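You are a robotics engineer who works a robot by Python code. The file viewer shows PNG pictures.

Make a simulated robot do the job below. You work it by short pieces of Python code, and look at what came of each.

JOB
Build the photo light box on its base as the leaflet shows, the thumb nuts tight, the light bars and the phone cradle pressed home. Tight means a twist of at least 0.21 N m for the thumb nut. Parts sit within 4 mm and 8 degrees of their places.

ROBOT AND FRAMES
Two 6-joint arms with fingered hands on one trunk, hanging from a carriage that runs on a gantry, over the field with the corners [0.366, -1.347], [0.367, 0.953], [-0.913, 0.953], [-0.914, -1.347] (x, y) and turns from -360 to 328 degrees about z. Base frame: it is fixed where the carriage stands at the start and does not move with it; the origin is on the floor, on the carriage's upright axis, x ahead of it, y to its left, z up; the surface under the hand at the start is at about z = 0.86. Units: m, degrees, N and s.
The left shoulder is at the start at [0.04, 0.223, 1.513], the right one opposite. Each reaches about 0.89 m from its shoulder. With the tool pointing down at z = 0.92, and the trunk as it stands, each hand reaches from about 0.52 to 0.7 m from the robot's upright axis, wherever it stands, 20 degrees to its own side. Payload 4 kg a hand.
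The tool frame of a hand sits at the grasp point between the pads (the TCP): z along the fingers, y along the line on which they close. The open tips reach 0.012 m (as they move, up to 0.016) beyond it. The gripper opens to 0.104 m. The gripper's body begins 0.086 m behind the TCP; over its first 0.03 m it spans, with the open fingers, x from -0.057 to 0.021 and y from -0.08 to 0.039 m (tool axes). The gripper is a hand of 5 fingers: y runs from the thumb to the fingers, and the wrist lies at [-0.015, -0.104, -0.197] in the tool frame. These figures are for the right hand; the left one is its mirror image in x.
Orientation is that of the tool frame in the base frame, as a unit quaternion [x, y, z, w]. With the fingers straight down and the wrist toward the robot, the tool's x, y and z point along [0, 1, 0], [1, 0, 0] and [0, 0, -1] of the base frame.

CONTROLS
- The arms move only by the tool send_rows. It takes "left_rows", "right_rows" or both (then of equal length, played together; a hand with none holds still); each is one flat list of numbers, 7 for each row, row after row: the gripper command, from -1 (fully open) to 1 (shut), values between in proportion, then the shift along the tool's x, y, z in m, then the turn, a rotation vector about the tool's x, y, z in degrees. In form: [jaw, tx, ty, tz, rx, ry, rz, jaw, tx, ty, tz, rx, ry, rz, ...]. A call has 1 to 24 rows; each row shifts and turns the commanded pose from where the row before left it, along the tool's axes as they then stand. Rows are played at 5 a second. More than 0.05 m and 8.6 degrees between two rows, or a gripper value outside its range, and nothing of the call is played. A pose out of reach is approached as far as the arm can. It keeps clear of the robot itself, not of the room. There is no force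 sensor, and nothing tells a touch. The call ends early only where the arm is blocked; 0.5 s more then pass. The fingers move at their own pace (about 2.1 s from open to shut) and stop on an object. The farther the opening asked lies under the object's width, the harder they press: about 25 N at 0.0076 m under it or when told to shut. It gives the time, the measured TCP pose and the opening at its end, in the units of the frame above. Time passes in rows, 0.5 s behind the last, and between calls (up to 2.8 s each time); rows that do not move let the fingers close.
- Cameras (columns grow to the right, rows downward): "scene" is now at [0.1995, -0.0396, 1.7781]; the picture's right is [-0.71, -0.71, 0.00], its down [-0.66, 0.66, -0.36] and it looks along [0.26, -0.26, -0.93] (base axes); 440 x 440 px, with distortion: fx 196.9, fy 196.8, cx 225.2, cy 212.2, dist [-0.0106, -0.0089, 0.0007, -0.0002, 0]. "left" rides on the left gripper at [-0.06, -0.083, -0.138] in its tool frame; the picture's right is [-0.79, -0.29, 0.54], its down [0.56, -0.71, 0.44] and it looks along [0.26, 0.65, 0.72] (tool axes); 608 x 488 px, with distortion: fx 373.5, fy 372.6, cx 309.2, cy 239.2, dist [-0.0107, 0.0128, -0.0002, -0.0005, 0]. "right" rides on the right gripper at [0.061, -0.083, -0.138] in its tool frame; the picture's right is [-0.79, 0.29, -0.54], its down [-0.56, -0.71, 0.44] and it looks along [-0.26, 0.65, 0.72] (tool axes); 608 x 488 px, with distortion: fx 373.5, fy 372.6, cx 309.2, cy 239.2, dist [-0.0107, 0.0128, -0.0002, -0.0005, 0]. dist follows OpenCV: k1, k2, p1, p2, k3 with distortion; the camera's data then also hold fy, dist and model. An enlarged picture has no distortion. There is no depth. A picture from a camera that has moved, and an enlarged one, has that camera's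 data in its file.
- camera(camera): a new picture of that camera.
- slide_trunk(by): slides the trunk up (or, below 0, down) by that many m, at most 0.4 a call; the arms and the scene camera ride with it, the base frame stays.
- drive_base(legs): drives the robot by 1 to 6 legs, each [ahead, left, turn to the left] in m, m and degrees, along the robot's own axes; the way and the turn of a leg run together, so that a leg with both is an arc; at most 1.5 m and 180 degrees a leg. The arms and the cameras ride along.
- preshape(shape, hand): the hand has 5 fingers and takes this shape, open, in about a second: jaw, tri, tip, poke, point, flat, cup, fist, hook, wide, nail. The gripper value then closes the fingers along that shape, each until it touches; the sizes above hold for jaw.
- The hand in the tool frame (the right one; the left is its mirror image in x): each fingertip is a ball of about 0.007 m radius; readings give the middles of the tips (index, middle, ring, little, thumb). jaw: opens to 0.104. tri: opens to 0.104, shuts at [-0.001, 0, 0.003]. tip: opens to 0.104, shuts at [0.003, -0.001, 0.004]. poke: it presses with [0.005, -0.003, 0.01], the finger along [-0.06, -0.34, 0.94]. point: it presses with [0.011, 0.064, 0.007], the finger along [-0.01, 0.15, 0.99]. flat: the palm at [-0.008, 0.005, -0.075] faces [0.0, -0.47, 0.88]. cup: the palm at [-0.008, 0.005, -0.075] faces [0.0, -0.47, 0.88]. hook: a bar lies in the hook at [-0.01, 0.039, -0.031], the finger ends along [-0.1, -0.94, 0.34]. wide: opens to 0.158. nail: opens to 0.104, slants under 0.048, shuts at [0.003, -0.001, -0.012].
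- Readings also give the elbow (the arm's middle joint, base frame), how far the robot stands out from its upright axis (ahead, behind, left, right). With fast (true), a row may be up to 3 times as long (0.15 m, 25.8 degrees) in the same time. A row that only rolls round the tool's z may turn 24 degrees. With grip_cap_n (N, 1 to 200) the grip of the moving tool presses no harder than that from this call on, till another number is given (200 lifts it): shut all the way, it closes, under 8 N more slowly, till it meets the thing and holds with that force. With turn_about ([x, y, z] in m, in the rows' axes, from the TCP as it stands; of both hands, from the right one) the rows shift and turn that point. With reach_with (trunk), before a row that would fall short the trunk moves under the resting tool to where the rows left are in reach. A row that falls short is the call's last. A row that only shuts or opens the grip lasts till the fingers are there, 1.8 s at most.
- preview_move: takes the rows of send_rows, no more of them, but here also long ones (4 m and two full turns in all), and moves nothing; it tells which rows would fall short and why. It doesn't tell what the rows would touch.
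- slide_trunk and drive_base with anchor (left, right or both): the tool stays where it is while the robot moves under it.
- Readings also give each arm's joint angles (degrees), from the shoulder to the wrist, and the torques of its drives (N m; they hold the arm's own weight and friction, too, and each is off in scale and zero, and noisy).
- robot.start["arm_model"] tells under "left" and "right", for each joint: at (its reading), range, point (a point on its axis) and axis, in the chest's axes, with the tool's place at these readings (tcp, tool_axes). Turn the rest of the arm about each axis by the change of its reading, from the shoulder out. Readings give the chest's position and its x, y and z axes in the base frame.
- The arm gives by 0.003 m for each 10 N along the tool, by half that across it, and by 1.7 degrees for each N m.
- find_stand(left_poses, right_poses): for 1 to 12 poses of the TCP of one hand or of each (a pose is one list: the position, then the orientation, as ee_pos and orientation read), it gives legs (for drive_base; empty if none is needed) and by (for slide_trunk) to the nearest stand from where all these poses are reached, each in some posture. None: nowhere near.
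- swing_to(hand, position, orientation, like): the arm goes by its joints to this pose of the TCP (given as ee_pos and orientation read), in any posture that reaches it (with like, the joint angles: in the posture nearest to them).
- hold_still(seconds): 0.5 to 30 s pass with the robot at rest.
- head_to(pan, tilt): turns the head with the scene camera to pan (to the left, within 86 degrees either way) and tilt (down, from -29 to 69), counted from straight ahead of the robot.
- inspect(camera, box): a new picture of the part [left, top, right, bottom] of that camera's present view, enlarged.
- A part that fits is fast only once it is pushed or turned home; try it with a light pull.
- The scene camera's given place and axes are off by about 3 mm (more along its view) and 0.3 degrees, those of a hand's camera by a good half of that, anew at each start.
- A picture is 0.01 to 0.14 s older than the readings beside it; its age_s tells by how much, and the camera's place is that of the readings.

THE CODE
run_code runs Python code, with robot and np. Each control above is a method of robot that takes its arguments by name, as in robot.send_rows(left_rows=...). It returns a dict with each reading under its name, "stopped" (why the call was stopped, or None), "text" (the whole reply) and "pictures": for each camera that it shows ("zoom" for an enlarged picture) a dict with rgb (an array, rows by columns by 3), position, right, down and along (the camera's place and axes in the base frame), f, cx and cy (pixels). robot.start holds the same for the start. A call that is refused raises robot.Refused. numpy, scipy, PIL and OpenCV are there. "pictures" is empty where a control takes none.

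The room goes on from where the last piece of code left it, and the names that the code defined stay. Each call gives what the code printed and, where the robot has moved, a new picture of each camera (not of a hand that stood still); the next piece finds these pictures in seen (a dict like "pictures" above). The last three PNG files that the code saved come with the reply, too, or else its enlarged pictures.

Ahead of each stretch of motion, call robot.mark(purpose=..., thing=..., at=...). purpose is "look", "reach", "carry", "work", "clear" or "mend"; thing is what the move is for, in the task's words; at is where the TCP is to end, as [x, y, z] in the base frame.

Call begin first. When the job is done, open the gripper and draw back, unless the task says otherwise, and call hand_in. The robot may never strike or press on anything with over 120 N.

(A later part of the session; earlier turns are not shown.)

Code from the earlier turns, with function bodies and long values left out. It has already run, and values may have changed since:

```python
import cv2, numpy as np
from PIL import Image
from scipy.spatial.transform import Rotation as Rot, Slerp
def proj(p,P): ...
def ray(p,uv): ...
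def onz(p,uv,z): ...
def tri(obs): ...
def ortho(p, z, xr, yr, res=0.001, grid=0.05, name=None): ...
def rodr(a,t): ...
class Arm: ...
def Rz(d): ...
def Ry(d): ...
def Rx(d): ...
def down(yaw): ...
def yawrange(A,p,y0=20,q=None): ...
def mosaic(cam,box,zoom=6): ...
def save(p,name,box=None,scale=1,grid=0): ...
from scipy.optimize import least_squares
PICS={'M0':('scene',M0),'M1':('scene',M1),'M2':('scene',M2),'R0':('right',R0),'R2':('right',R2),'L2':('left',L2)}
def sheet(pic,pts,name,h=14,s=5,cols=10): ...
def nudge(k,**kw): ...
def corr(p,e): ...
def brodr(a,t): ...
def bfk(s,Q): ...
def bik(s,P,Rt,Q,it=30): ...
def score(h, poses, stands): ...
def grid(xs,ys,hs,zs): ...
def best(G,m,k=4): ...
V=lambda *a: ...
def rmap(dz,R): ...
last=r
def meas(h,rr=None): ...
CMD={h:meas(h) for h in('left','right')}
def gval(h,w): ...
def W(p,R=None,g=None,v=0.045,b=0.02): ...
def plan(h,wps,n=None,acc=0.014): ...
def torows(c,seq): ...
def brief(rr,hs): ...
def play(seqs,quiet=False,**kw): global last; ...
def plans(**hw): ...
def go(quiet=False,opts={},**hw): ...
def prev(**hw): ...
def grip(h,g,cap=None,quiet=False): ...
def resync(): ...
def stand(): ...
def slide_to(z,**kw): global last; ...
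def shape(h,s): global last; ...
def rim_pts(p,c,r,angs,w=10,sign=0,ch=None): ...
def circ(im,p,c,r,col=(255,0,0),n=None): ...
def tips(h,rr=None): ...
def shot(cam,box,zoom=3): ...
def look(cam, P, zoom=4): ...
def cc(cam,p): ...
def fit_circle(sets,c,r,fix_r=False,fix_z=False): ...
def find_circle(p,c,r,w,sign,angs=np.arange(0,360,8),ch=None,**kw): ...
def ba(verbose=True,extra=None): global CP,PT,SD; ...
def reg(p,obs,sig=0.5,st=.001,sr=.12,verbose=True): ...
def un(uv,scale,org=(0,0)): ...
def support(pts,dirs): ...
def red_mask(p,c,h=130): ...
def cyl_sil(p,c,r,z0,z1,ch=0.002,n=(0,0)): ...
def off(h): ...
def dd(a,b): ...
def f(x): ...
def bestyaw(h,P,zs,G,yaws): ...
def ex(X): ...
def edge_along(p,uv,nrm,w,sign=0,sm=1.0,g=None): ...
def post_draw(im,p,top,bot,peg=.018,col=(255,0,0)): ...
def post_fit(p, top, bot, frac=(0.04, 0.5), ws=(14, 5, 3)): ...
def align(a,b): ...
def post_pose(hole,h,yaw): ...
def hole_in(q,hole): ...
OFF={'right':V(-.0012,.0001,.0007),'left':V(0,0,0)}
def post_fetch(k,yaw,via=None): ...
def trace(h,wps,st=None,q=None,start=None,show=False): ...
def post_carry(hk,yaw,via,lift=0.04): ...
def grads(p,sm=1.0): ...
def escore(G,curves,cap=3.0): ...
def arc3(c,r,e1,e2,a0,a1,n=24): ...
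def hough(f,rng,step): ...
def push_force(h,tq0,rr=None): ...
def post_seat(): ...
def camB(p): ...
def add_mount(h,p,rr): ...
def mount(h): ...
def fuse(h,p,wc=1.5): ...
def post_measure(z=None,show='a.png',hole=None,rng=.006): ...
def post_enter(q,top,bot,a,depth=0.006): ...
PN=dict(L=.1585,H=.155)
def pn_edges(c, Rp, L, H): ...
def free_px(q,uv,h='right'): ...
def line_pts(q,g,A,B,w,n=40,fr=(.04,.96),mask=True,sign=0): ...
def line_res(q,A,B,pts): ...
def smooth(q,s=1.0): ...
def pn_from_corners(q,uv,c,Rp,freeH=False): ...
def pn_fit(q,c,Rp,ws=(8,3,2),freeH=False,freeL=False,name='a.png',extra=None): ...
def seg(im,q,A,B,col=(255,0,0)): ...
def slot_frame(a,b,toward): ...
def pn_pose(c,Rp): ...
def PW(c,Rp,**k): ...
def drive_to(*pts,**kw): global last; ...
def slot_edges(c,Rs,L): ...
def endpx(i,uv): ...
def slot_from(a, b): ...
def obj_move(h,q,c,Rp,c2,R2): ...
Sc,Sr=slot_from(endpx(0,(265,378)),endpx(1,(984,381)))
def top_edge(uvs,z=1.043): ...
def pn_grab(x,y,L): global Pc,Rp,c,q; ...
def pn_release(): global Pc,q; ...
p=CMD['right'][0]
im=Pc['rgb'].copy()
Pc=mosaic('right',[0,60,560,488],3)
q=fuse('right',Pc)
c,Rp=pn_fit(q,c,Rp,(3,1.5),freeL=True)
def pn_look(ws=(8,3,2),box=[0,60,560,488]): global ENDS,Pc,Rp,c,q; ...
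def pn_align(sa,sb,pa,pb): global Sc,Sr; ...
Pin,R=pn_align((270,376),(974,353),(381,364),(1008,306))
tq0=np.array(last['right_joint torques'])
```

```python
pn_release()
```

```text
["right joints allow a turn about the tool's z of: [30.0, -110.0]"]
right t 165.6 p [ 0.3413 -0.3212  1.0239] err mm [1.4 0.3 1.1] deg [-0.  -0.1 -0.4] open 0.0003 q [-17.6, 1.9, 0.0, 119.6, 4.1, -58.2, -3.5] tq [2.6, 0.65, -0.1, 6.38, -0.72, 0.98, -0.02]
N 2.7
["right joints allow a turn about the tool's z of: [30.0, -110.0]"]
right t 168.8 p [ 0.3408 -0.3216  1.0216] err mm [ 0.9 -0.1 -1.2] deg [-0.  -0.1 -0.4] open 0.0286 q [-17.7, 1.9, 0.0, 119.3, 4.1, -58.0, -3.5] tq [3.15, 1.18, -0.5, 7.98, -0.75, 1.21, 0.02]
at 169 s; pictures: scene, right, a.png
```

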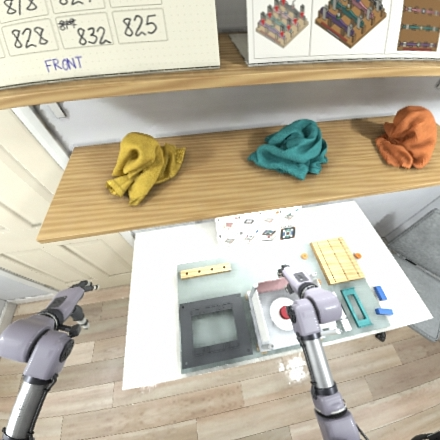

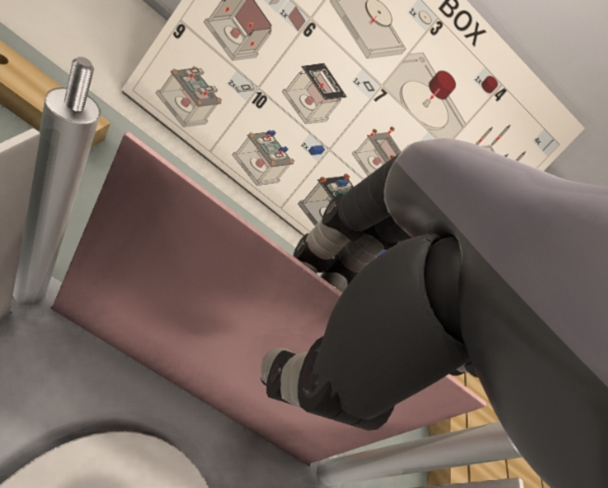

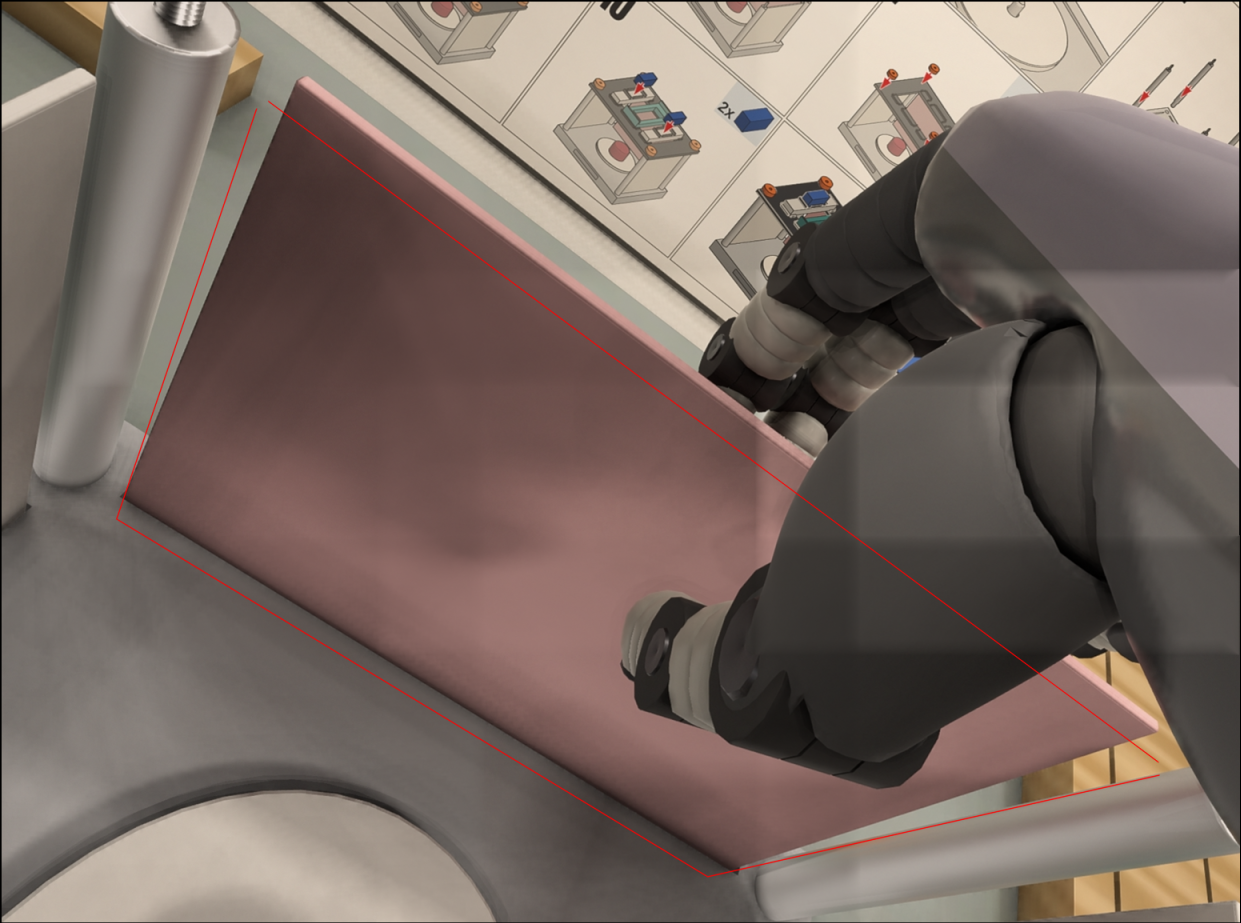

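```python
print(Sc,Sr,PN)
a=Pc['rgb']; print(a.shape)
# top corners picked in a.png (scale .8)
for uv in [(302,79),(1157,724)]:
    u=np.array(uv)/.8
    P=onz(q,u,Sc[2]-.0135+PN['H']); print(P,Sr.T@(P-Sc))
print(tips('right'))
print(CMD['right'])
```

```text
[ 0.3383 -0.321   0.8981] [[ 0.0003 -1.      0.    ]
 [ 1.      0.0003  0.    ]
 [ 0.      0.      1.    ]] {'L': np.float64(0.19804144530678805), 'H': np.float64(0.1585), 'c': array([ 0.0011, -0.0174,  0.1379]), 'R': array([[ 0.9973,  0.0729,  0.0015],
       [ 0.0723, -0.9911,  0.1122],
       [ 0.0097, -0.1118, -0.9937]])}
(1154, 1551, 3)
[ 0.3477 -0.2219  1.0431] [ 0.0991 -0.0094  0.145 ]
[ 0.3479 -0.4207  1.0431] [-0.0997 -0.0095  0.145 ]
[[ 0.3617 -0.3134  1.0201]
 [ 0.3629 -0.3301  1.0204]
 [ 0.329  -0.3486  1.0764]
 [ 0.3256 -0.3639  1.0826]
 [ 0.3188 -0.324   1.0164]]
(array([ 0.3399, -0.3215,  1.0228]), array([[-0.0696,  0.9909,  0.1155],
       [ 0.9976,  0.0697,  0.0037],
       [-0.0044,  0.1155, -0.9933]]))
at 169 s; pictures: none, as the robot has not moved
```

```python
p0,R0_=CMD['right']
tgt=p0+V(-.0022,0,0)
robot.mark(purpose='mend',thing='pink panel',at=[float(x) for x in tgt])
ws=[.022,.016,.012,.008,.0045,.0045,.0045,.0045]
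play({'right':[(p0+(tgt-p0)*min(1,(i+1)/3),R0_,gval('right',w)) for i,w in enumerate(ws)]})
def pn_lean(name='a.png'):
    global Pc,q
    Pc=mosaic('right',[0,100,520,488],3); q=fuse('right',Pc); g=smooth(q)
    res=[]
    for roll0 in (0,):
        c_=Sc+V(0,0,-.0135); roll=0.
        for w in (30,10,3):
            E=pn_edges(c_,Sr@Rx(roll),PN['L'],PN['H']); pts=line_pts(q,g,*E['top'],w)
            f=lambda x: line_res(q,*pn_edges(c_,Sr@Rx(x[0]),PN['L'],PN['H'])['top'],pts)
            roll=least_squares(f,[roll],loss='cauchy',f_scale=.7).x[0]
    im=Pc['rgb'].copy()
    for A,B in pn_edges(Sc+V(0,0,-.0135),Sr,PN['L'],PN['H']).values(): seg(im,q,A,B)
    save(im,name,scale=.8); print('roll',roll, tips('right')[[0,1,4]])
pn_lean()
```

```text
["right joints allow a turn about the tool's z of: [30.0, -110.0]"]
right t 172.2 p [ 0.3382 -0.3213  1.0235] err mm [0.5 0.2 0.7] deg [-0.  -0.1 -0.4] open 0.0048 q [-18.0, 1.8, 0.0, 119.8, 4.1, -58.1, -3.5] tq [2.87, 0.74, -0.37, 7.65, -0.79, 1.05, 0.0]
roll 0.007081066523537292 [[ 0.3474 -0.3148  1.0215]
 [ 0.3477 -0.3307  1.0217]
 [ 0.3322 -0.3219  1.0205]]
at 172 s; pictures: scene, right, a.png
```

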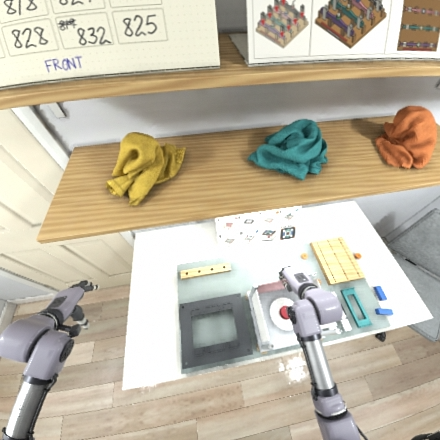

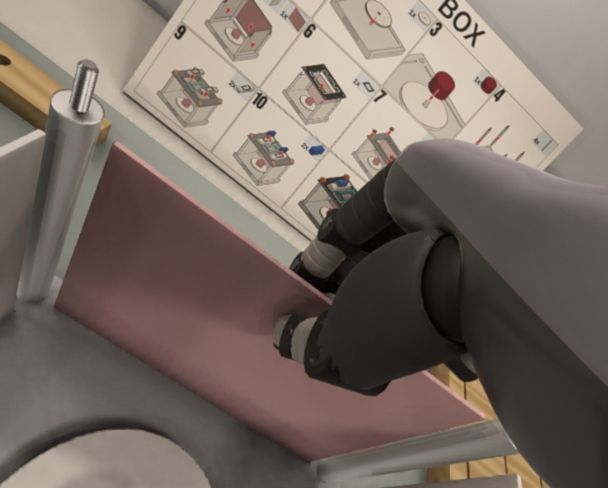

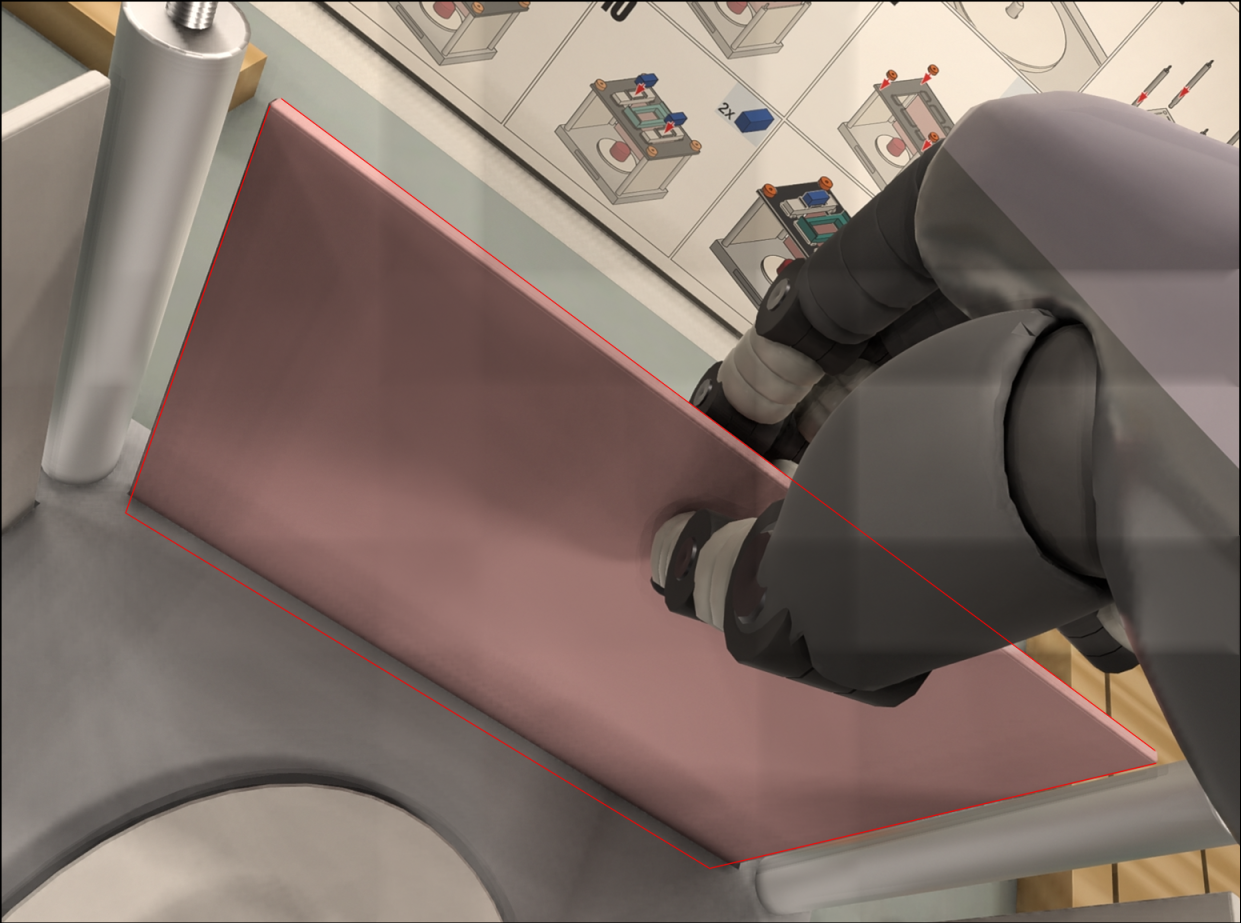

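```python
p0,R0_=CMD['right']
robot.mark(purpose='clear',thing='pink panel',at=[float(x) for x in p0+V(0,0,.07)])
play({'right':[(p0,R0_,gval('right',w)) for w in (.009,.018,.028,.028)]})
pn_lean()
```

```text
["right joints allow a turn about the tool's z of: [30.0, -110.0]"]
right t 174.1 p [ 0.3381 -0.3214  1.0232] err mm [0.4 0.1 0.4] deg [-0.  -0.1 -0.4] open 0.0297 q [-18.0, 1.9, 0.0, 119.7, 4.1, -58.0, -3.5] tq [3.14, 0.98, -0.41, 7.71, -0.77, 1.22, 0.0]
roll 1.090610898081617 [[ 0.3588 -0.3129  1.0218]
 [ 0.3605 -0.3293  1.0228]
 [ 0.3162 -0.3228  1.0193]]
at 174 s; pictures: scene, right, a.png
```

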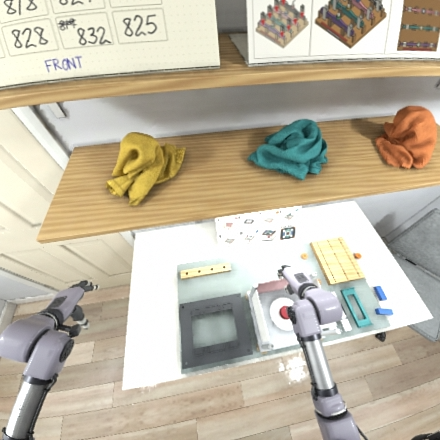

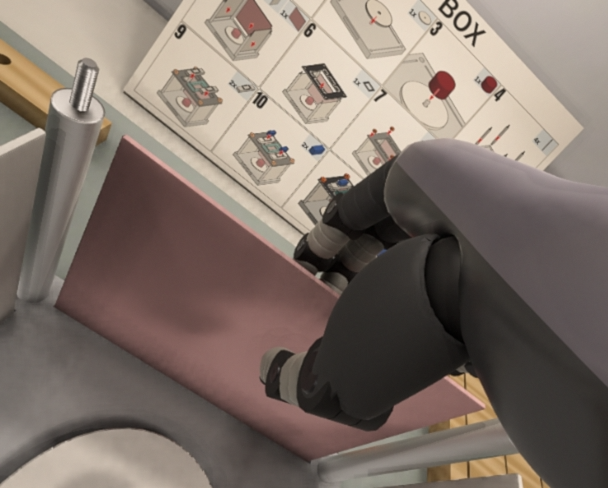

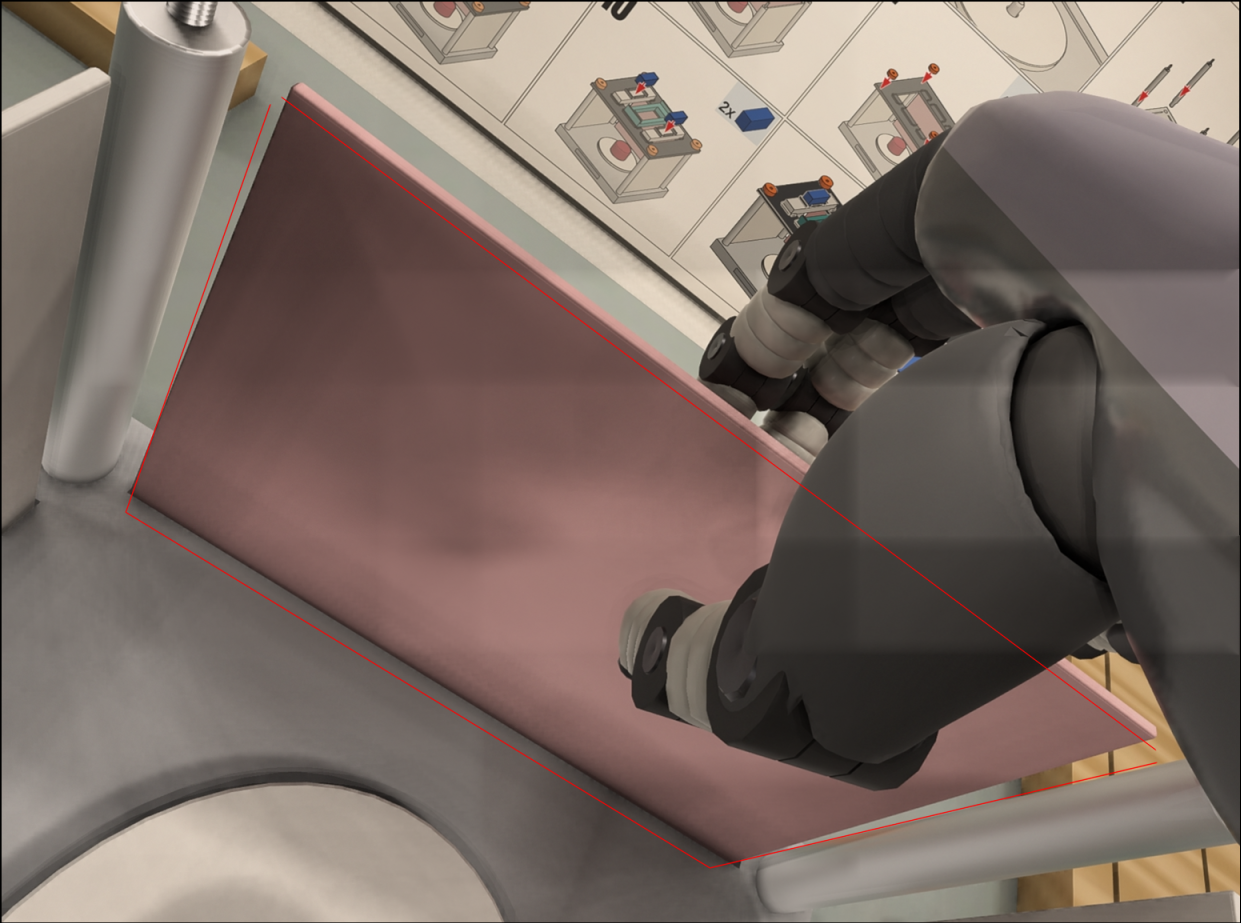

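```python
pn_lean()
for uv in [(296,86),(1155,729)]:
    u=np.array(uv)/.8
    P=onz(q,u,Sc[2]-.0135+PN['H']); print(P,Sr.T@(P-Sc))
z=look('right',Sc+V(0,.099,0),6); z2=look('right',Sc+V(0,-.099,0),6)
Image.fromarray(np.hstack([z['rgb'],z2['rgb']])).save('b.png')
```

```text
roll 1.090727564881468 [[ 0.3588 -0.3129  1.0218]
 [ 0.3605 -0.3293  1.0228]
 [ 0.3162 -0.3228  1.0193]]
[ 0.3434 -0.2218  1.0431] [ 0.0992 -0.0051  0.145 ]
[ 0.3442 -0.4205  1.0431] [-0.0994 -0.0059  0.145 ]
at 174 s; pictures: a.png, b.png
```

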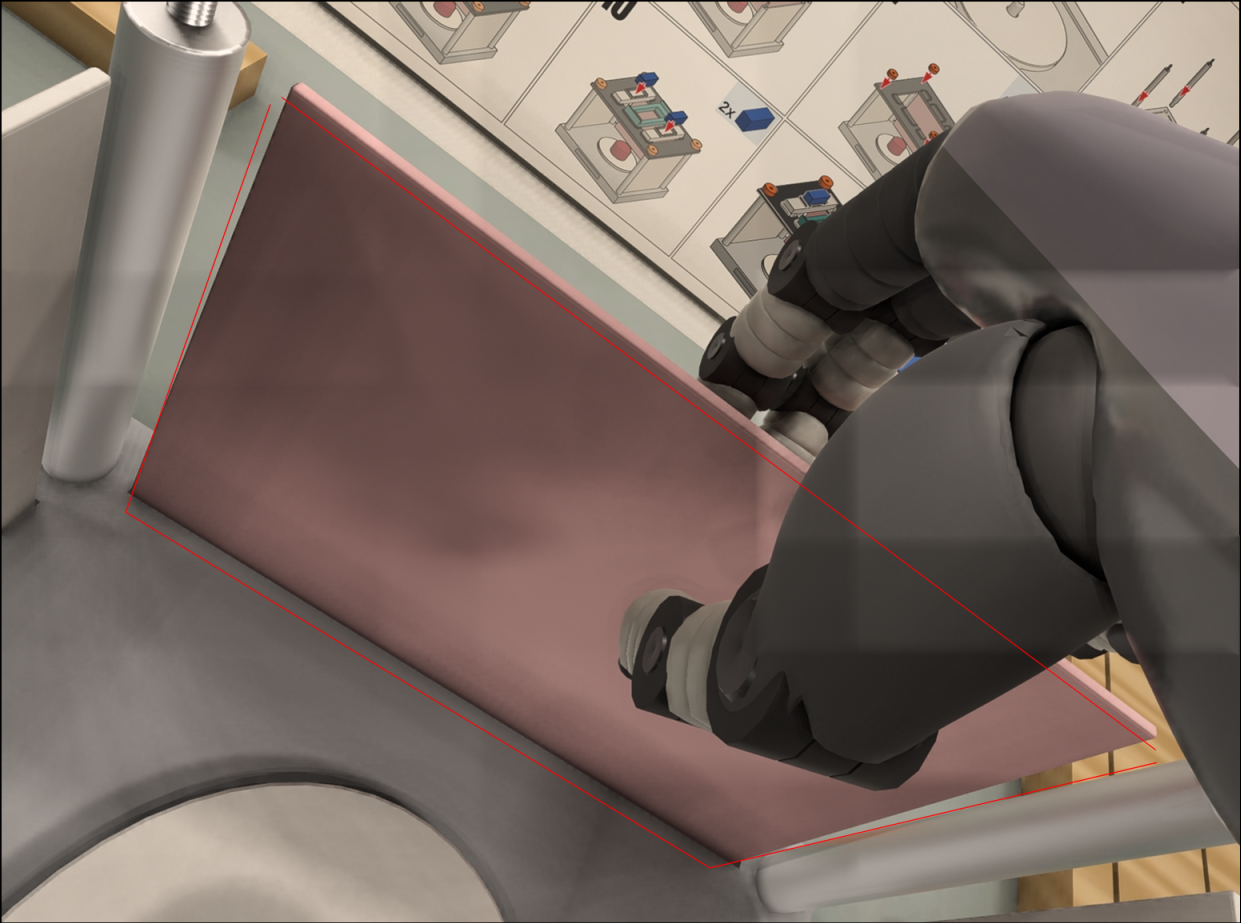

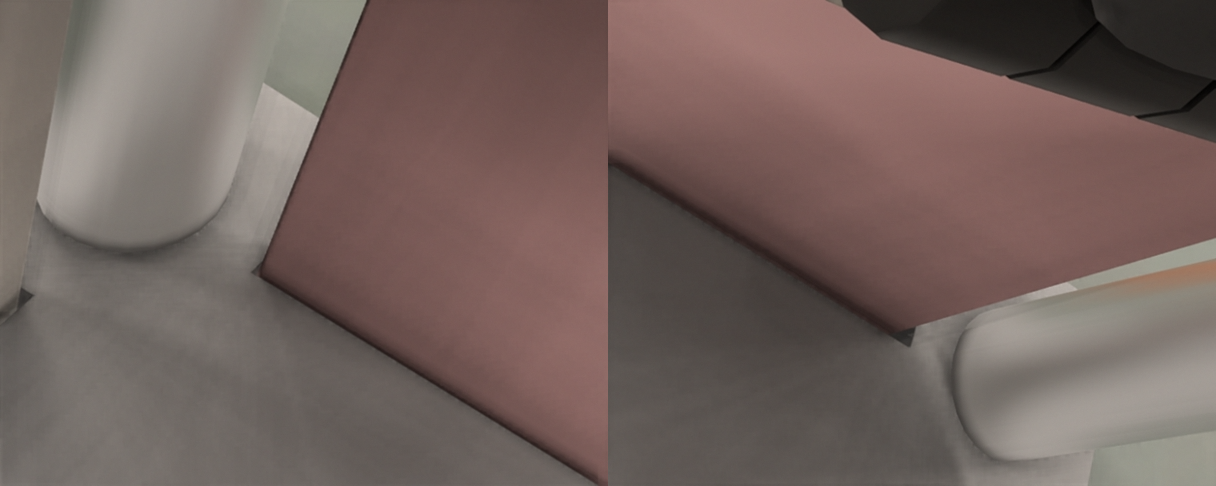

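```python
for k in PT: 
    if k[0] in 'klwh' : print(k,PT[k])
LC=V(0.2435,-0.0325,0.897); BC=V(0.2437,-0.3215,1.0505)
# one hand, near strip
g=V(-0.0825,0,0.0035)
poses=[(LC+g+V(0,0,.08),down(0)),(LC+g,down(0)),(LC+g+V(0,0,.19),down(0)),(BC+g+V(0,0,.035),down(0)),(BC+g,down(0))]
G=grid(np.arange(-.45,-.15,.03),np.arange(-.1,.3,.03),[0],[1.513,1.545])
print('one',best(G,score('right',poses,G),6))
# two hands, diagonal; relative to the lid centre at 0,0
for name,gr,yr,gl,yl in [('R near L far',V(-.0825,-.06,0),0,V(.0825,.06,0),0),('R far L near',V(.0825,-.06,0),0,V(-.0825,.06,0),0),('R near, L side',V(-.0825,-.06,0),0,V(0,.1075,0),-90),('R far, L side',V(.0825,-.06,0),0,V(0,.1075,0),-90)]:
    G=grid(np.arange(-.65,-.35,.03),np.arange(-.12,.13,.03),[0],[1.48,1.513,1.545])
    mr=score('right',[(gr+V(0,0,z),down(yr)) for z in(.9,1.09)],G); ml=score('left',[(gl+V(0,0,z),down(yl)) for z in(.9,1.09)],G)
    print(name,best(G,np.minimum(mr,ml),3))
S=mosaic('scene',[165,280,275,385],6); save(S,'a.png',scale=1.6)
```

```text
hFL [ 0.3388 -0.2065  0.8981]
hFR [ 0.3386 -0.4365  0.8982]
hNL [ 0.1489 -0.2065  0.8981]
hNR [ 0.1486 -0.4365  0.8982]
kFL [0.3537 0.0977 0.9006]
kFR [ 0.3532 -0.1617  0.9006]
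kNL [0.1342 0.0982 0.9006]
kNR [ 0.1339 -0.1612  0.9006]
lFL [0.339  0.0833 0.9006]
lFR [ 0.3387 -0.1467  0.9005]
lNL [0.1488 0.0835 0.9007]
lNR [ 0.1487 -0.1466  0.9006]
leafL [ 0.5765 -0.1033  0.8635]
leafR [ 0.5691 -0.5228  0.866 ]
w1F [ 0.5024 -0.5911  1.0337]
w1N [ 0.3438 -0.5914  1.0337]
w2F [ 0.5025 -0.6514  1.0337]
w2N [ 0.344  -0.6516  1.0337]
one [([-0.36, 0.26, 0.0, 1.513], 1.44), ([-0.39, 0.23, 0.0, 1.513], 1.44), ([-0.36, 0.23, 0.0, 1.545], 1.43), ([-0.36, 0.23, 0.0, 1.513], 1.42), ([-0.33, 0.23, 0.0, 1.545], 1.42), ([-0.39, 0.23, 0.0, 1.545], 1.41)]
R near L far [([-0.65, -0.12, 0.0, 1.48], -1.0), ([-0.65, -0.12, 0.0, 1.513], -1.0), ([-0.65, -0.12, 0.0, 1.545], -1.0)]
R far L near [([-0.65, -0.12, 0.0, 1.48], -1.0), ([-0.65, -0.12, 0.0, 1.513], -1.0), ([-0.65, -0.12, 0.0, 1.545], -1.0)]
R near, L side [([-0.65, -0.12, 0.0, 1.48], -1.0), ([-0.65, -0.12, 0.0, 1.513], -1.0), ([-0.65, -0.12, 0.0, 1.545], -1.0)]
R far, L side [([-0.56, 0.06, 0.0, 1.48], 0.23), ([-0.53, 0.09, 0.0, 1.513], 0.2), ([-0.53, 0.06, 0.0, 1.513], 0.16)]
at 174 s; pictures: a.png
```

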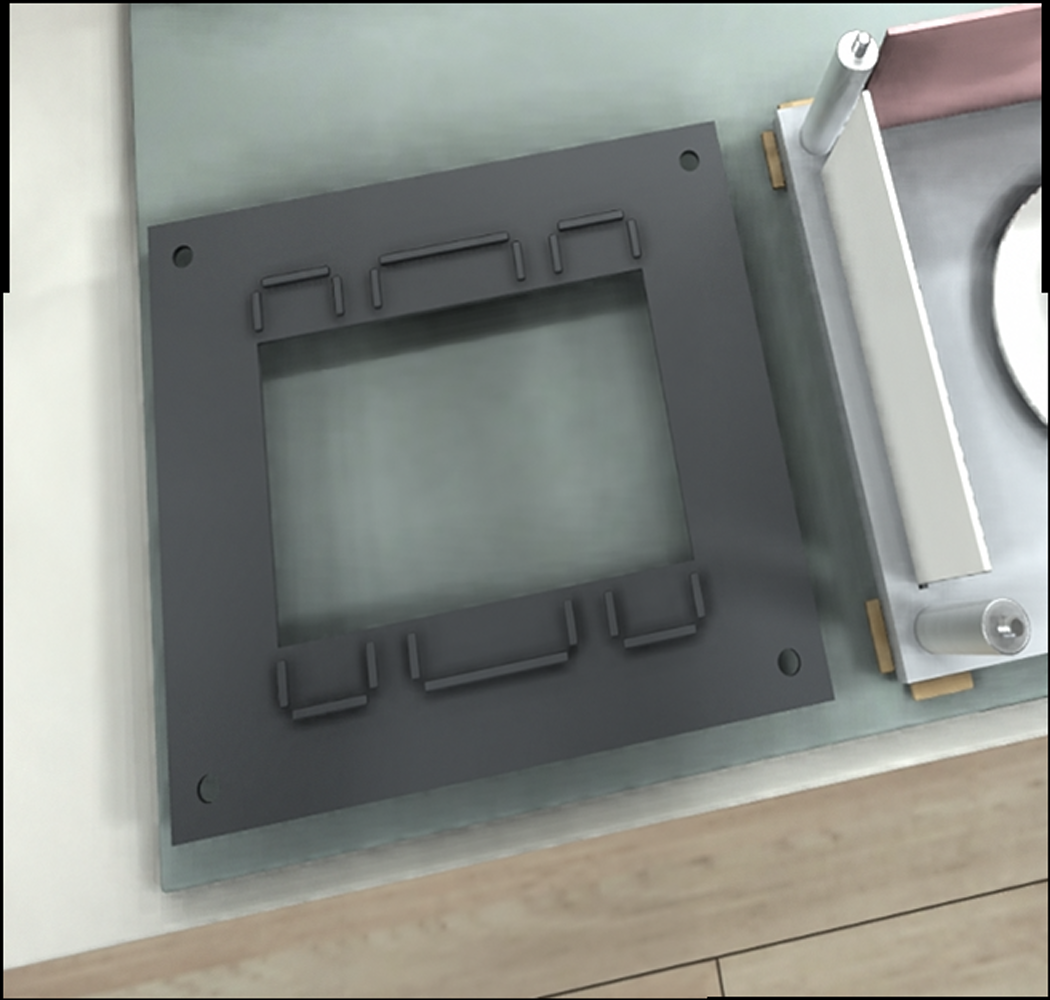

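```python
xs=np.arange(-.40,-.2,.03); ys=np.arange(.08,.3,.03)
G=grid(xs,ys,[0],[1.513]); m=score('right',poses,G).reshape(len(xs),len(ys))
print(ys); 
for x,r in zip(xs,m): print(round(x,2),r.round(2))
print(stand(),CMD['left'],OFF)
```

```text
[0.08 0.11 0.14 0.17 0.2  0.23 0.26 0.29]
-0.4 [-1.    0.12  0.43  0.76  1.09  1.44  1.28  1.01]
-0.37 [-1.   -1.    0.31  0.67  1.04  1.43  1.42  1.22]
-0.34 [-1.   -1.    0.17  0.57  0.99  1.42  1.42  1.3 ]
-0.31 [-1.   -1.    0.01  0.45  0.92  1.32  1.26  1.2 ]
-0.28 [-1.   -1.   -1.    0.33  0.85  0.97  0.94  0.95]
-0.25 [-1.   -1.   -1.    0.18  0.44  0.29 -1.   -1.  ]
-0.22 [-1. -1. -1. -1. -1. -1. -1. -1.]
[-0.0584 -0.0495 -0.1891  1.5126] (array([0.3574, 0.3488, 1.1   ]), array([[ 0.0035,  1.    , -0.    ],
       [ 1.    , -0.0035, -0.0006],
       [-0.0006, -0.    , -1.    ]])) {'right': array([-0.0002,  0.0002, -0.0003]), 'left': array([0., 0., 0.])}
at 174 s; pictures: none, as the robot has not moved
```

```python
for k in PICS: print(k,PICS[k]['position'].round(2) if hasattr(PICS[k]['position'],'round') else PICS[k]['position'],np.round(PICS[k]['along'],2))
print(last['text'][-900:])
p=robot.camera(camera='scene')['pictures']['scene']; im=p['rgb'].copy()
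im=cv2.resize(im,None,fx=2,fy=2)
for x in np.arange(-.4,.5,.1):
    for y in np.arange(.3,1.,.1):
        u,v=proj(p,V(x,y,1.1)); 
        if 0<u<440 and 0<v<440: cv2.circle(im,(int(2*u),int(2*v)),3,(255,0,0),-1); cv2.putText(im,'%.1f,%.1f'%(x,y),(int(2*u),int(2*v)),0,.35,(0,0,255))
l=robot.camera(camera='left')['pictures']['left']['rgb']
save(im,'a.png'); save(l,'b.png')
```

```text
Traceback (most recent call last):
  File "code105", line 1, in <module>
    for k in PICS: print(k,PICS[k]['position'].round(2) if hasattr(PICS[k]['position'],'round') else PICS[k]['position'],np.round(PICS[k]['along'],2))
                                                                   ~~~~~~~^^^^^^^^^^^^
TypeError: tuple indices must be integers or slices, not str
at 174 s; pictures: none, as the robot has not moved
```

```python
for k in CP: print(k,np.round(CP[k]['position'],2),np.round(CP[k]['along'],2))
print(last['text'][-700:])
p=robot.camera(camera='scene')['pictures']['scene']; im=p['rgb'].copy()
im=cv2.resize(im,None,fx=2,fy=2)
for x in np.arange(-.4,.5,.1):
    for y in np.arange(.3,1.,.1):
        u,v=proj(p,V(x,y,1.1)); 
        if 0<u<440 and 0<v<440: cv2.circle(im,(int(2*u),int(2*v)),3,(255,0,0),-1); cv2.putText(im,'%.1f,%.1f'%(x,y),(int(2*u),int(2*v)),0,.35,(0,0,255))
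l=robot.camera(camera='left')['pictures']['left']['rgb']
save(im,'a.png'); save(l,'b.png')
```

```text
M0 [ 0.2  -0.04  1.78] [ 0.26 -0.25 -0.93]
M1 [ 0.21 -0.04  1.79] [ 0.56 -0.1  -0.82]
M2 [ 0.06 -0.26  1.79] [ 0.56 -0.1  -0.82]
R0 [ 0.29 -0.39  1.22] [ 0.65 -0.26 -0.72]
R2 [ 0.13 -0.63  1.22] [ 0.65 -0.26 -0.72]
L2 [0.35 0.12 1.3 ] [ 0.65  0.26 -0.72]
R3 [ 0.37 -0.18  1.1 ] [ 0.65 -0.26 -0.72]
M3 [ 0.17 -0.02  1.79] [ 0.56 -0.1  -0.82]
R4 [ 0.37 -0.17  1.02] [ 0.65 -0.26 -0.72]
R5 [ 0.22 -0.29  1.09] [ 0.65 -0.26 -0.72]
R6 [ 0.16 -0.26  1.08] [ 0.65 -0.26 -0.72]
R8 [ 0.16 -0.26  1.09] [ 0.65 -0.26 -0.72]
R10 [ 0.39 -0.05  1.23] [ 0.65 -0.26 -0.72]
M10 [0.02 0.18 1.79] [ 0.56 -0.1  -0.82]
R11 [ 0.48 -0.51  1.23] [-0.26 -0.65 -0.72]
M11 [0.17 0.1  1.79] [ 0.56 -0.1  -0.82]
2]
right_opening: 0.0297
right_shape: tri
right_fingertips: [[0.0072, 0.0209, 0.0038], [-0.0093, 0.0217, 0.003], [-0.0253, -0.0068, -0.0557], [-0.0422, -0.0105, -0.0617], [0.0, -0.0223, 0.0013]]
right_joint angles: [-18.0, 1.9, 0.0, 119.7, 4.1, -58.0, -3.5]
right_joint torques: [3.14, 0.98, -0.41, 7.71, -0.77, 1.22, 0.0]
right_elbow: [-0.0975, -0.2844, 1.1784]
right joints allow a turn about the tool's z of: [30.0, -110.0]
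trunk travel left (down, up): [-0.766, 0.034]
robot x, y, heading: [-0.06, -0.0484, -0.3]
stands out: [0.491, 0.095, 0.534, 0.33]
chest position: [-0.0584, -0.0495, 1.5126]
chest axes: [[1.0, -0.0033, 0.0], [0.0033, 1.0, 0.0], [0.0, 0.0, 1.0]]
head pan, tilt: [-10.1, 55.0]
at 174 s; pictures: a.png, b.png
```

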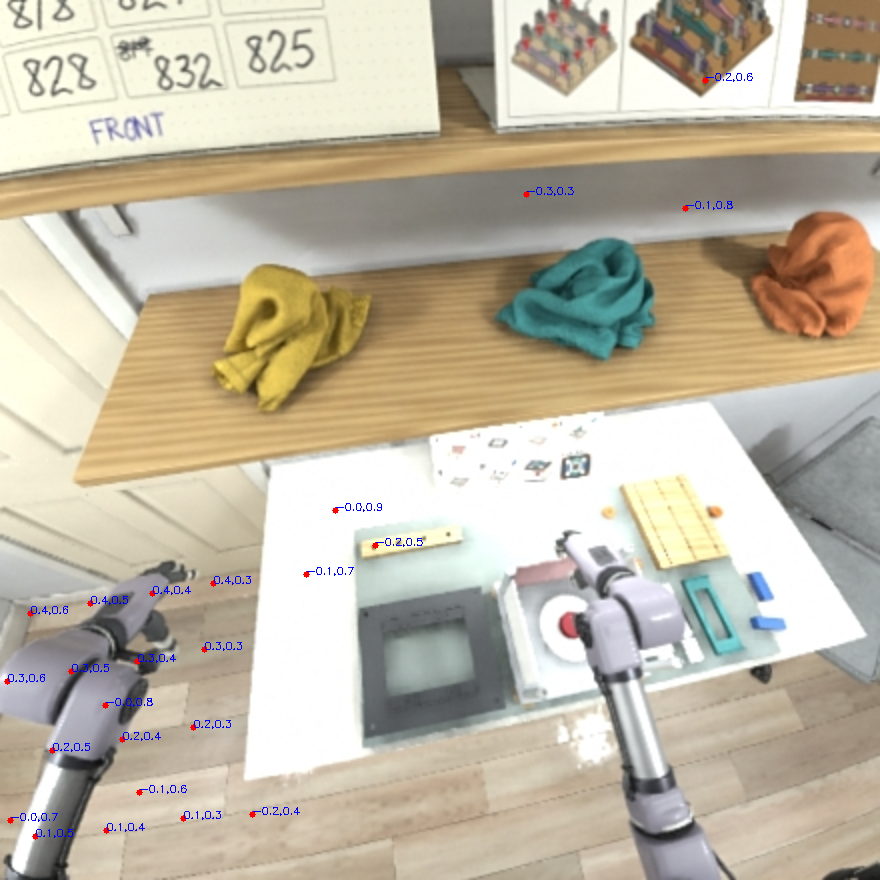

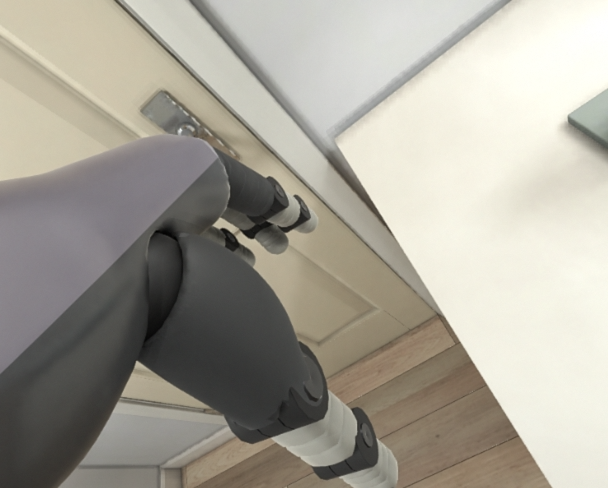

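```python
p0,R0_=CMD['right']
go(right=[W(p0+V(0,0,.035),v=.03,b=.01),W(p0+V(-.005,0,.085),down(0),g=gval('right',.05))])
GL=V(0.1615,-0.0317,0.8976+.0035)
robot.mark(purpose='reach',thing='lid',at=[float(x) for x in GL])
drive_to((-0.34,0.23))
wps=[W(GL+V(0,0.0015,.12),down(0),g=gval('right',.078),b=.04),W(GL+V(0,0.0015,.055))]
print(trace('right',wps))
```

```text
["right joints allow a turn about the tool's z of: [10.0, -100.0]"]
right t 175.6 p [ 0.3321 -0.3214  1.1082] err mm [-0.6  0.1  0.4] deg [-0.2 -0.  -0.2] open 0.0492 q [-10.1, -0.3, 0.0, 131.7, -0.4, -84.7, -0.3] tq [4.52, 0.88, -0.43, 6.69, -0.62, 0.96, 0.04]
stand [-0.3392  0.2294 -0.1948  1.5136]
left [0.0769 0.6288 1.0999]
right [ 0.0526 -0.0422  1.1077]
{'n': 8, 'minm': np.float64(0.94), 'endm': np.float64(1.41), 'maxdq': np.float64(9.1), 'q': array([  3.,  -2.,  89.,  -2., -55.,  -0.])}
at 178 s; pictures: scene, right, left
```

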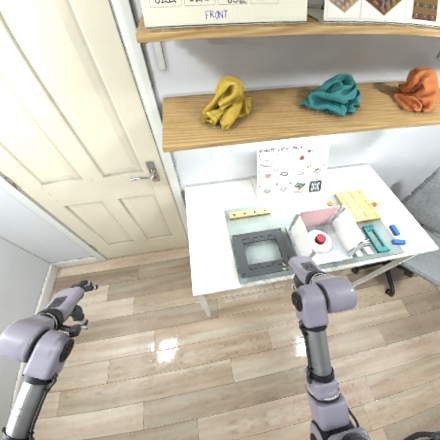

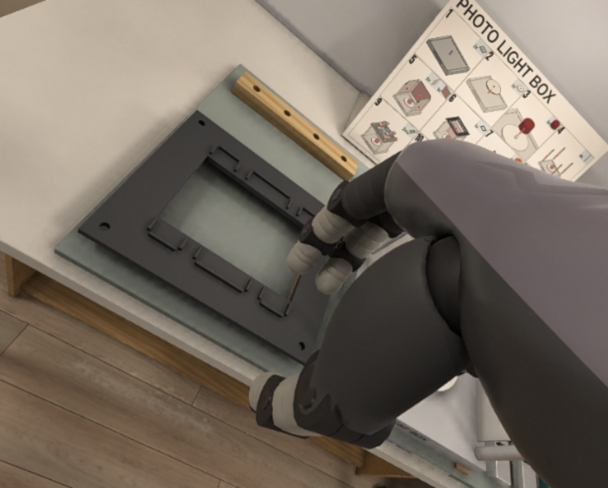

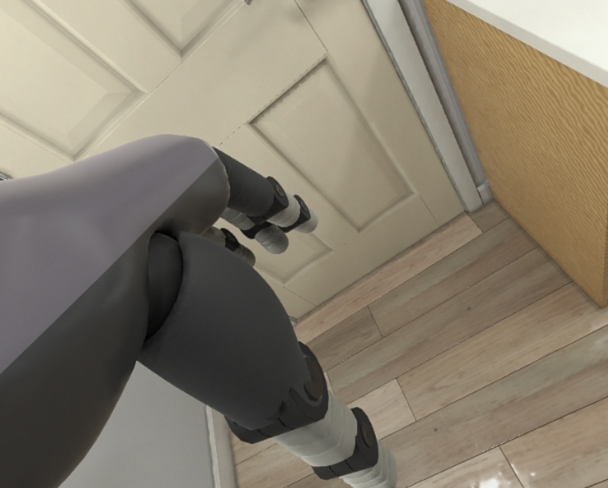

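```python
R13=mosaic('right',[60,90,340,380],5); q13=fuse('right',R13)
M13=mosaic('scene',[222,185,415,290],6)
def gam(im,k=.55): return (255*(im/255.)**k).astype(np.uint8)
im=gam(R13['rgb'])
for k in ('kFL','kFR','kNL','kNR','lFL','lFR','lNL','lNR'):
    u,v=proj(q13,PT[k]); cv2.circle(im,(int(u),int(v)),2,(255,0,0),-1)
save(im,'a.png'); save(M13,'b.png',scale=1.3)
```

```text
at 178 s; pictures: a.png, b.png
```

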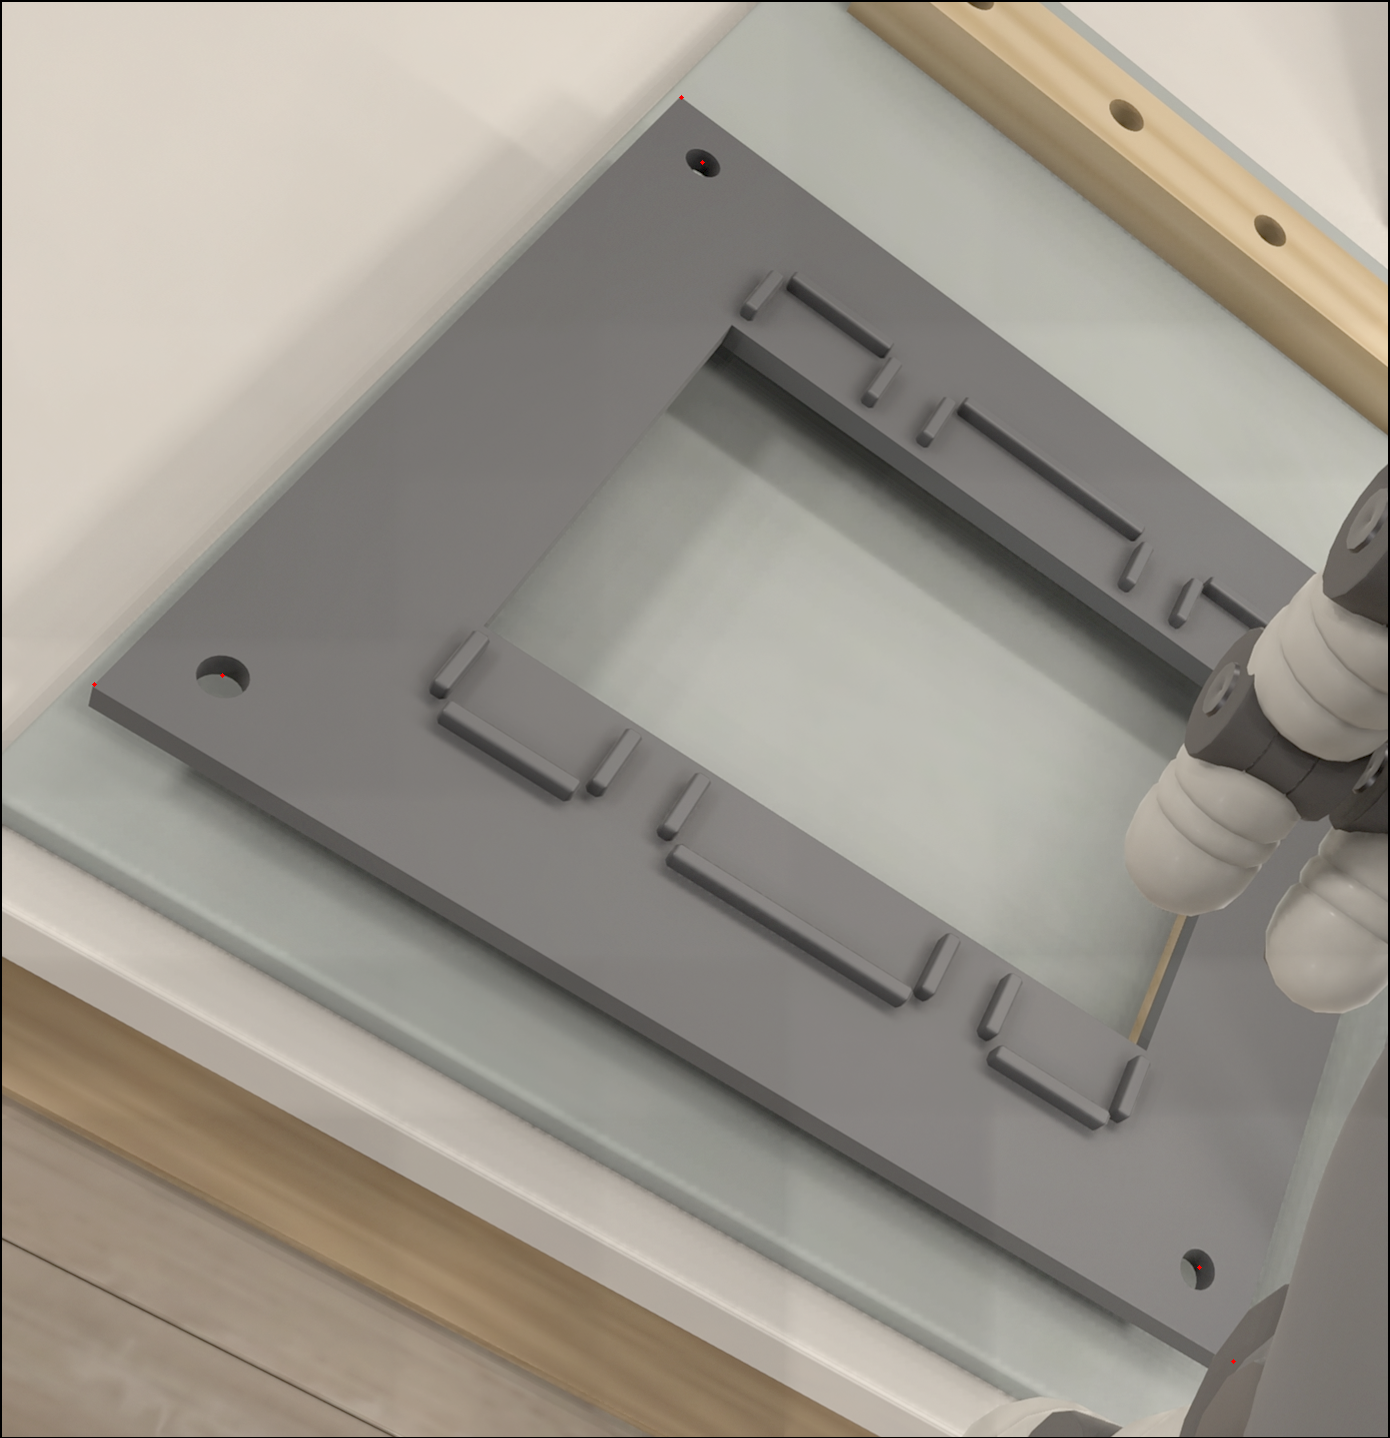

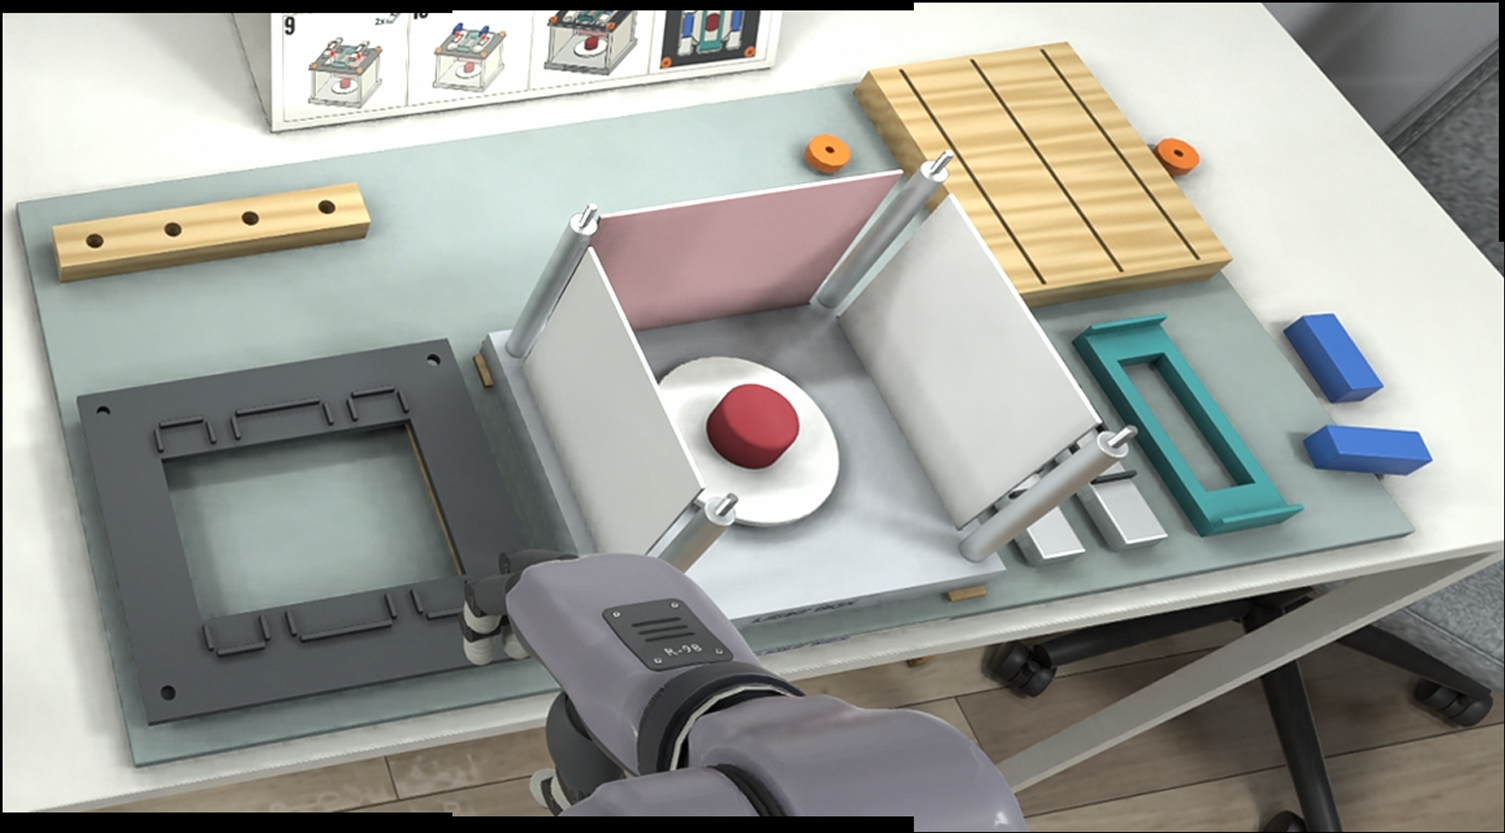

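```python
LCt=np.mean([PT[k] for k in('lFL','lFR','lNL','lNR')],0); print(LCt)
zt=.9006
def rel(uv,z=zt): return ((onz(q13,uv,z)-LCt)*1000).round(1)
print('hole NL',rel((196,677)),rel((250,677)),rel((223,655)),rel((223,698)))
print('corner',rel((94,685)))
for t in (.005,.006,.007,.008): print(t,rel((89,706),zt-t),rel((727,345),zt-t))
print('window',rel((732,325)),rel((487,627)),rel((1147,1048)))
z=look('right',V(.17,0.03,.9),6); save(gam(z['rgb']),'a.png',scale=2.2)
z2=look('right',V(.31,0.03,.9),6); save(gam(z2['rgb']),'b.png',scale=2.2)
```

```text
[ 0.2438 -0.0316  0.9006]
hole NL [-98.1 118.3  -0. ] [-92.4 111.4  -0. ] [-91.4 117.5  -0. ] [-98.9 112.4  -0. ]
corner [-109.7  129.9   -0. ]
0.005 [-111.3  129.1   -5. ] [53.1 83.2 -5. ]
0.006 [-110.8  129.4   -6. ] [54.1 83.3 -6. ]
0.007 [-110.4  129.6   -7. ] [55.  83.4 -7. ]
0.008 [-109.9  129.8   -8. ] [55.9 83.5 -8. ]
window [54.9 84.7 -0. ] [-55.1  84.3  -0. ] [-54.9 -84.7  -0. ]
at 178 s; pictures: a.png, b.png
```

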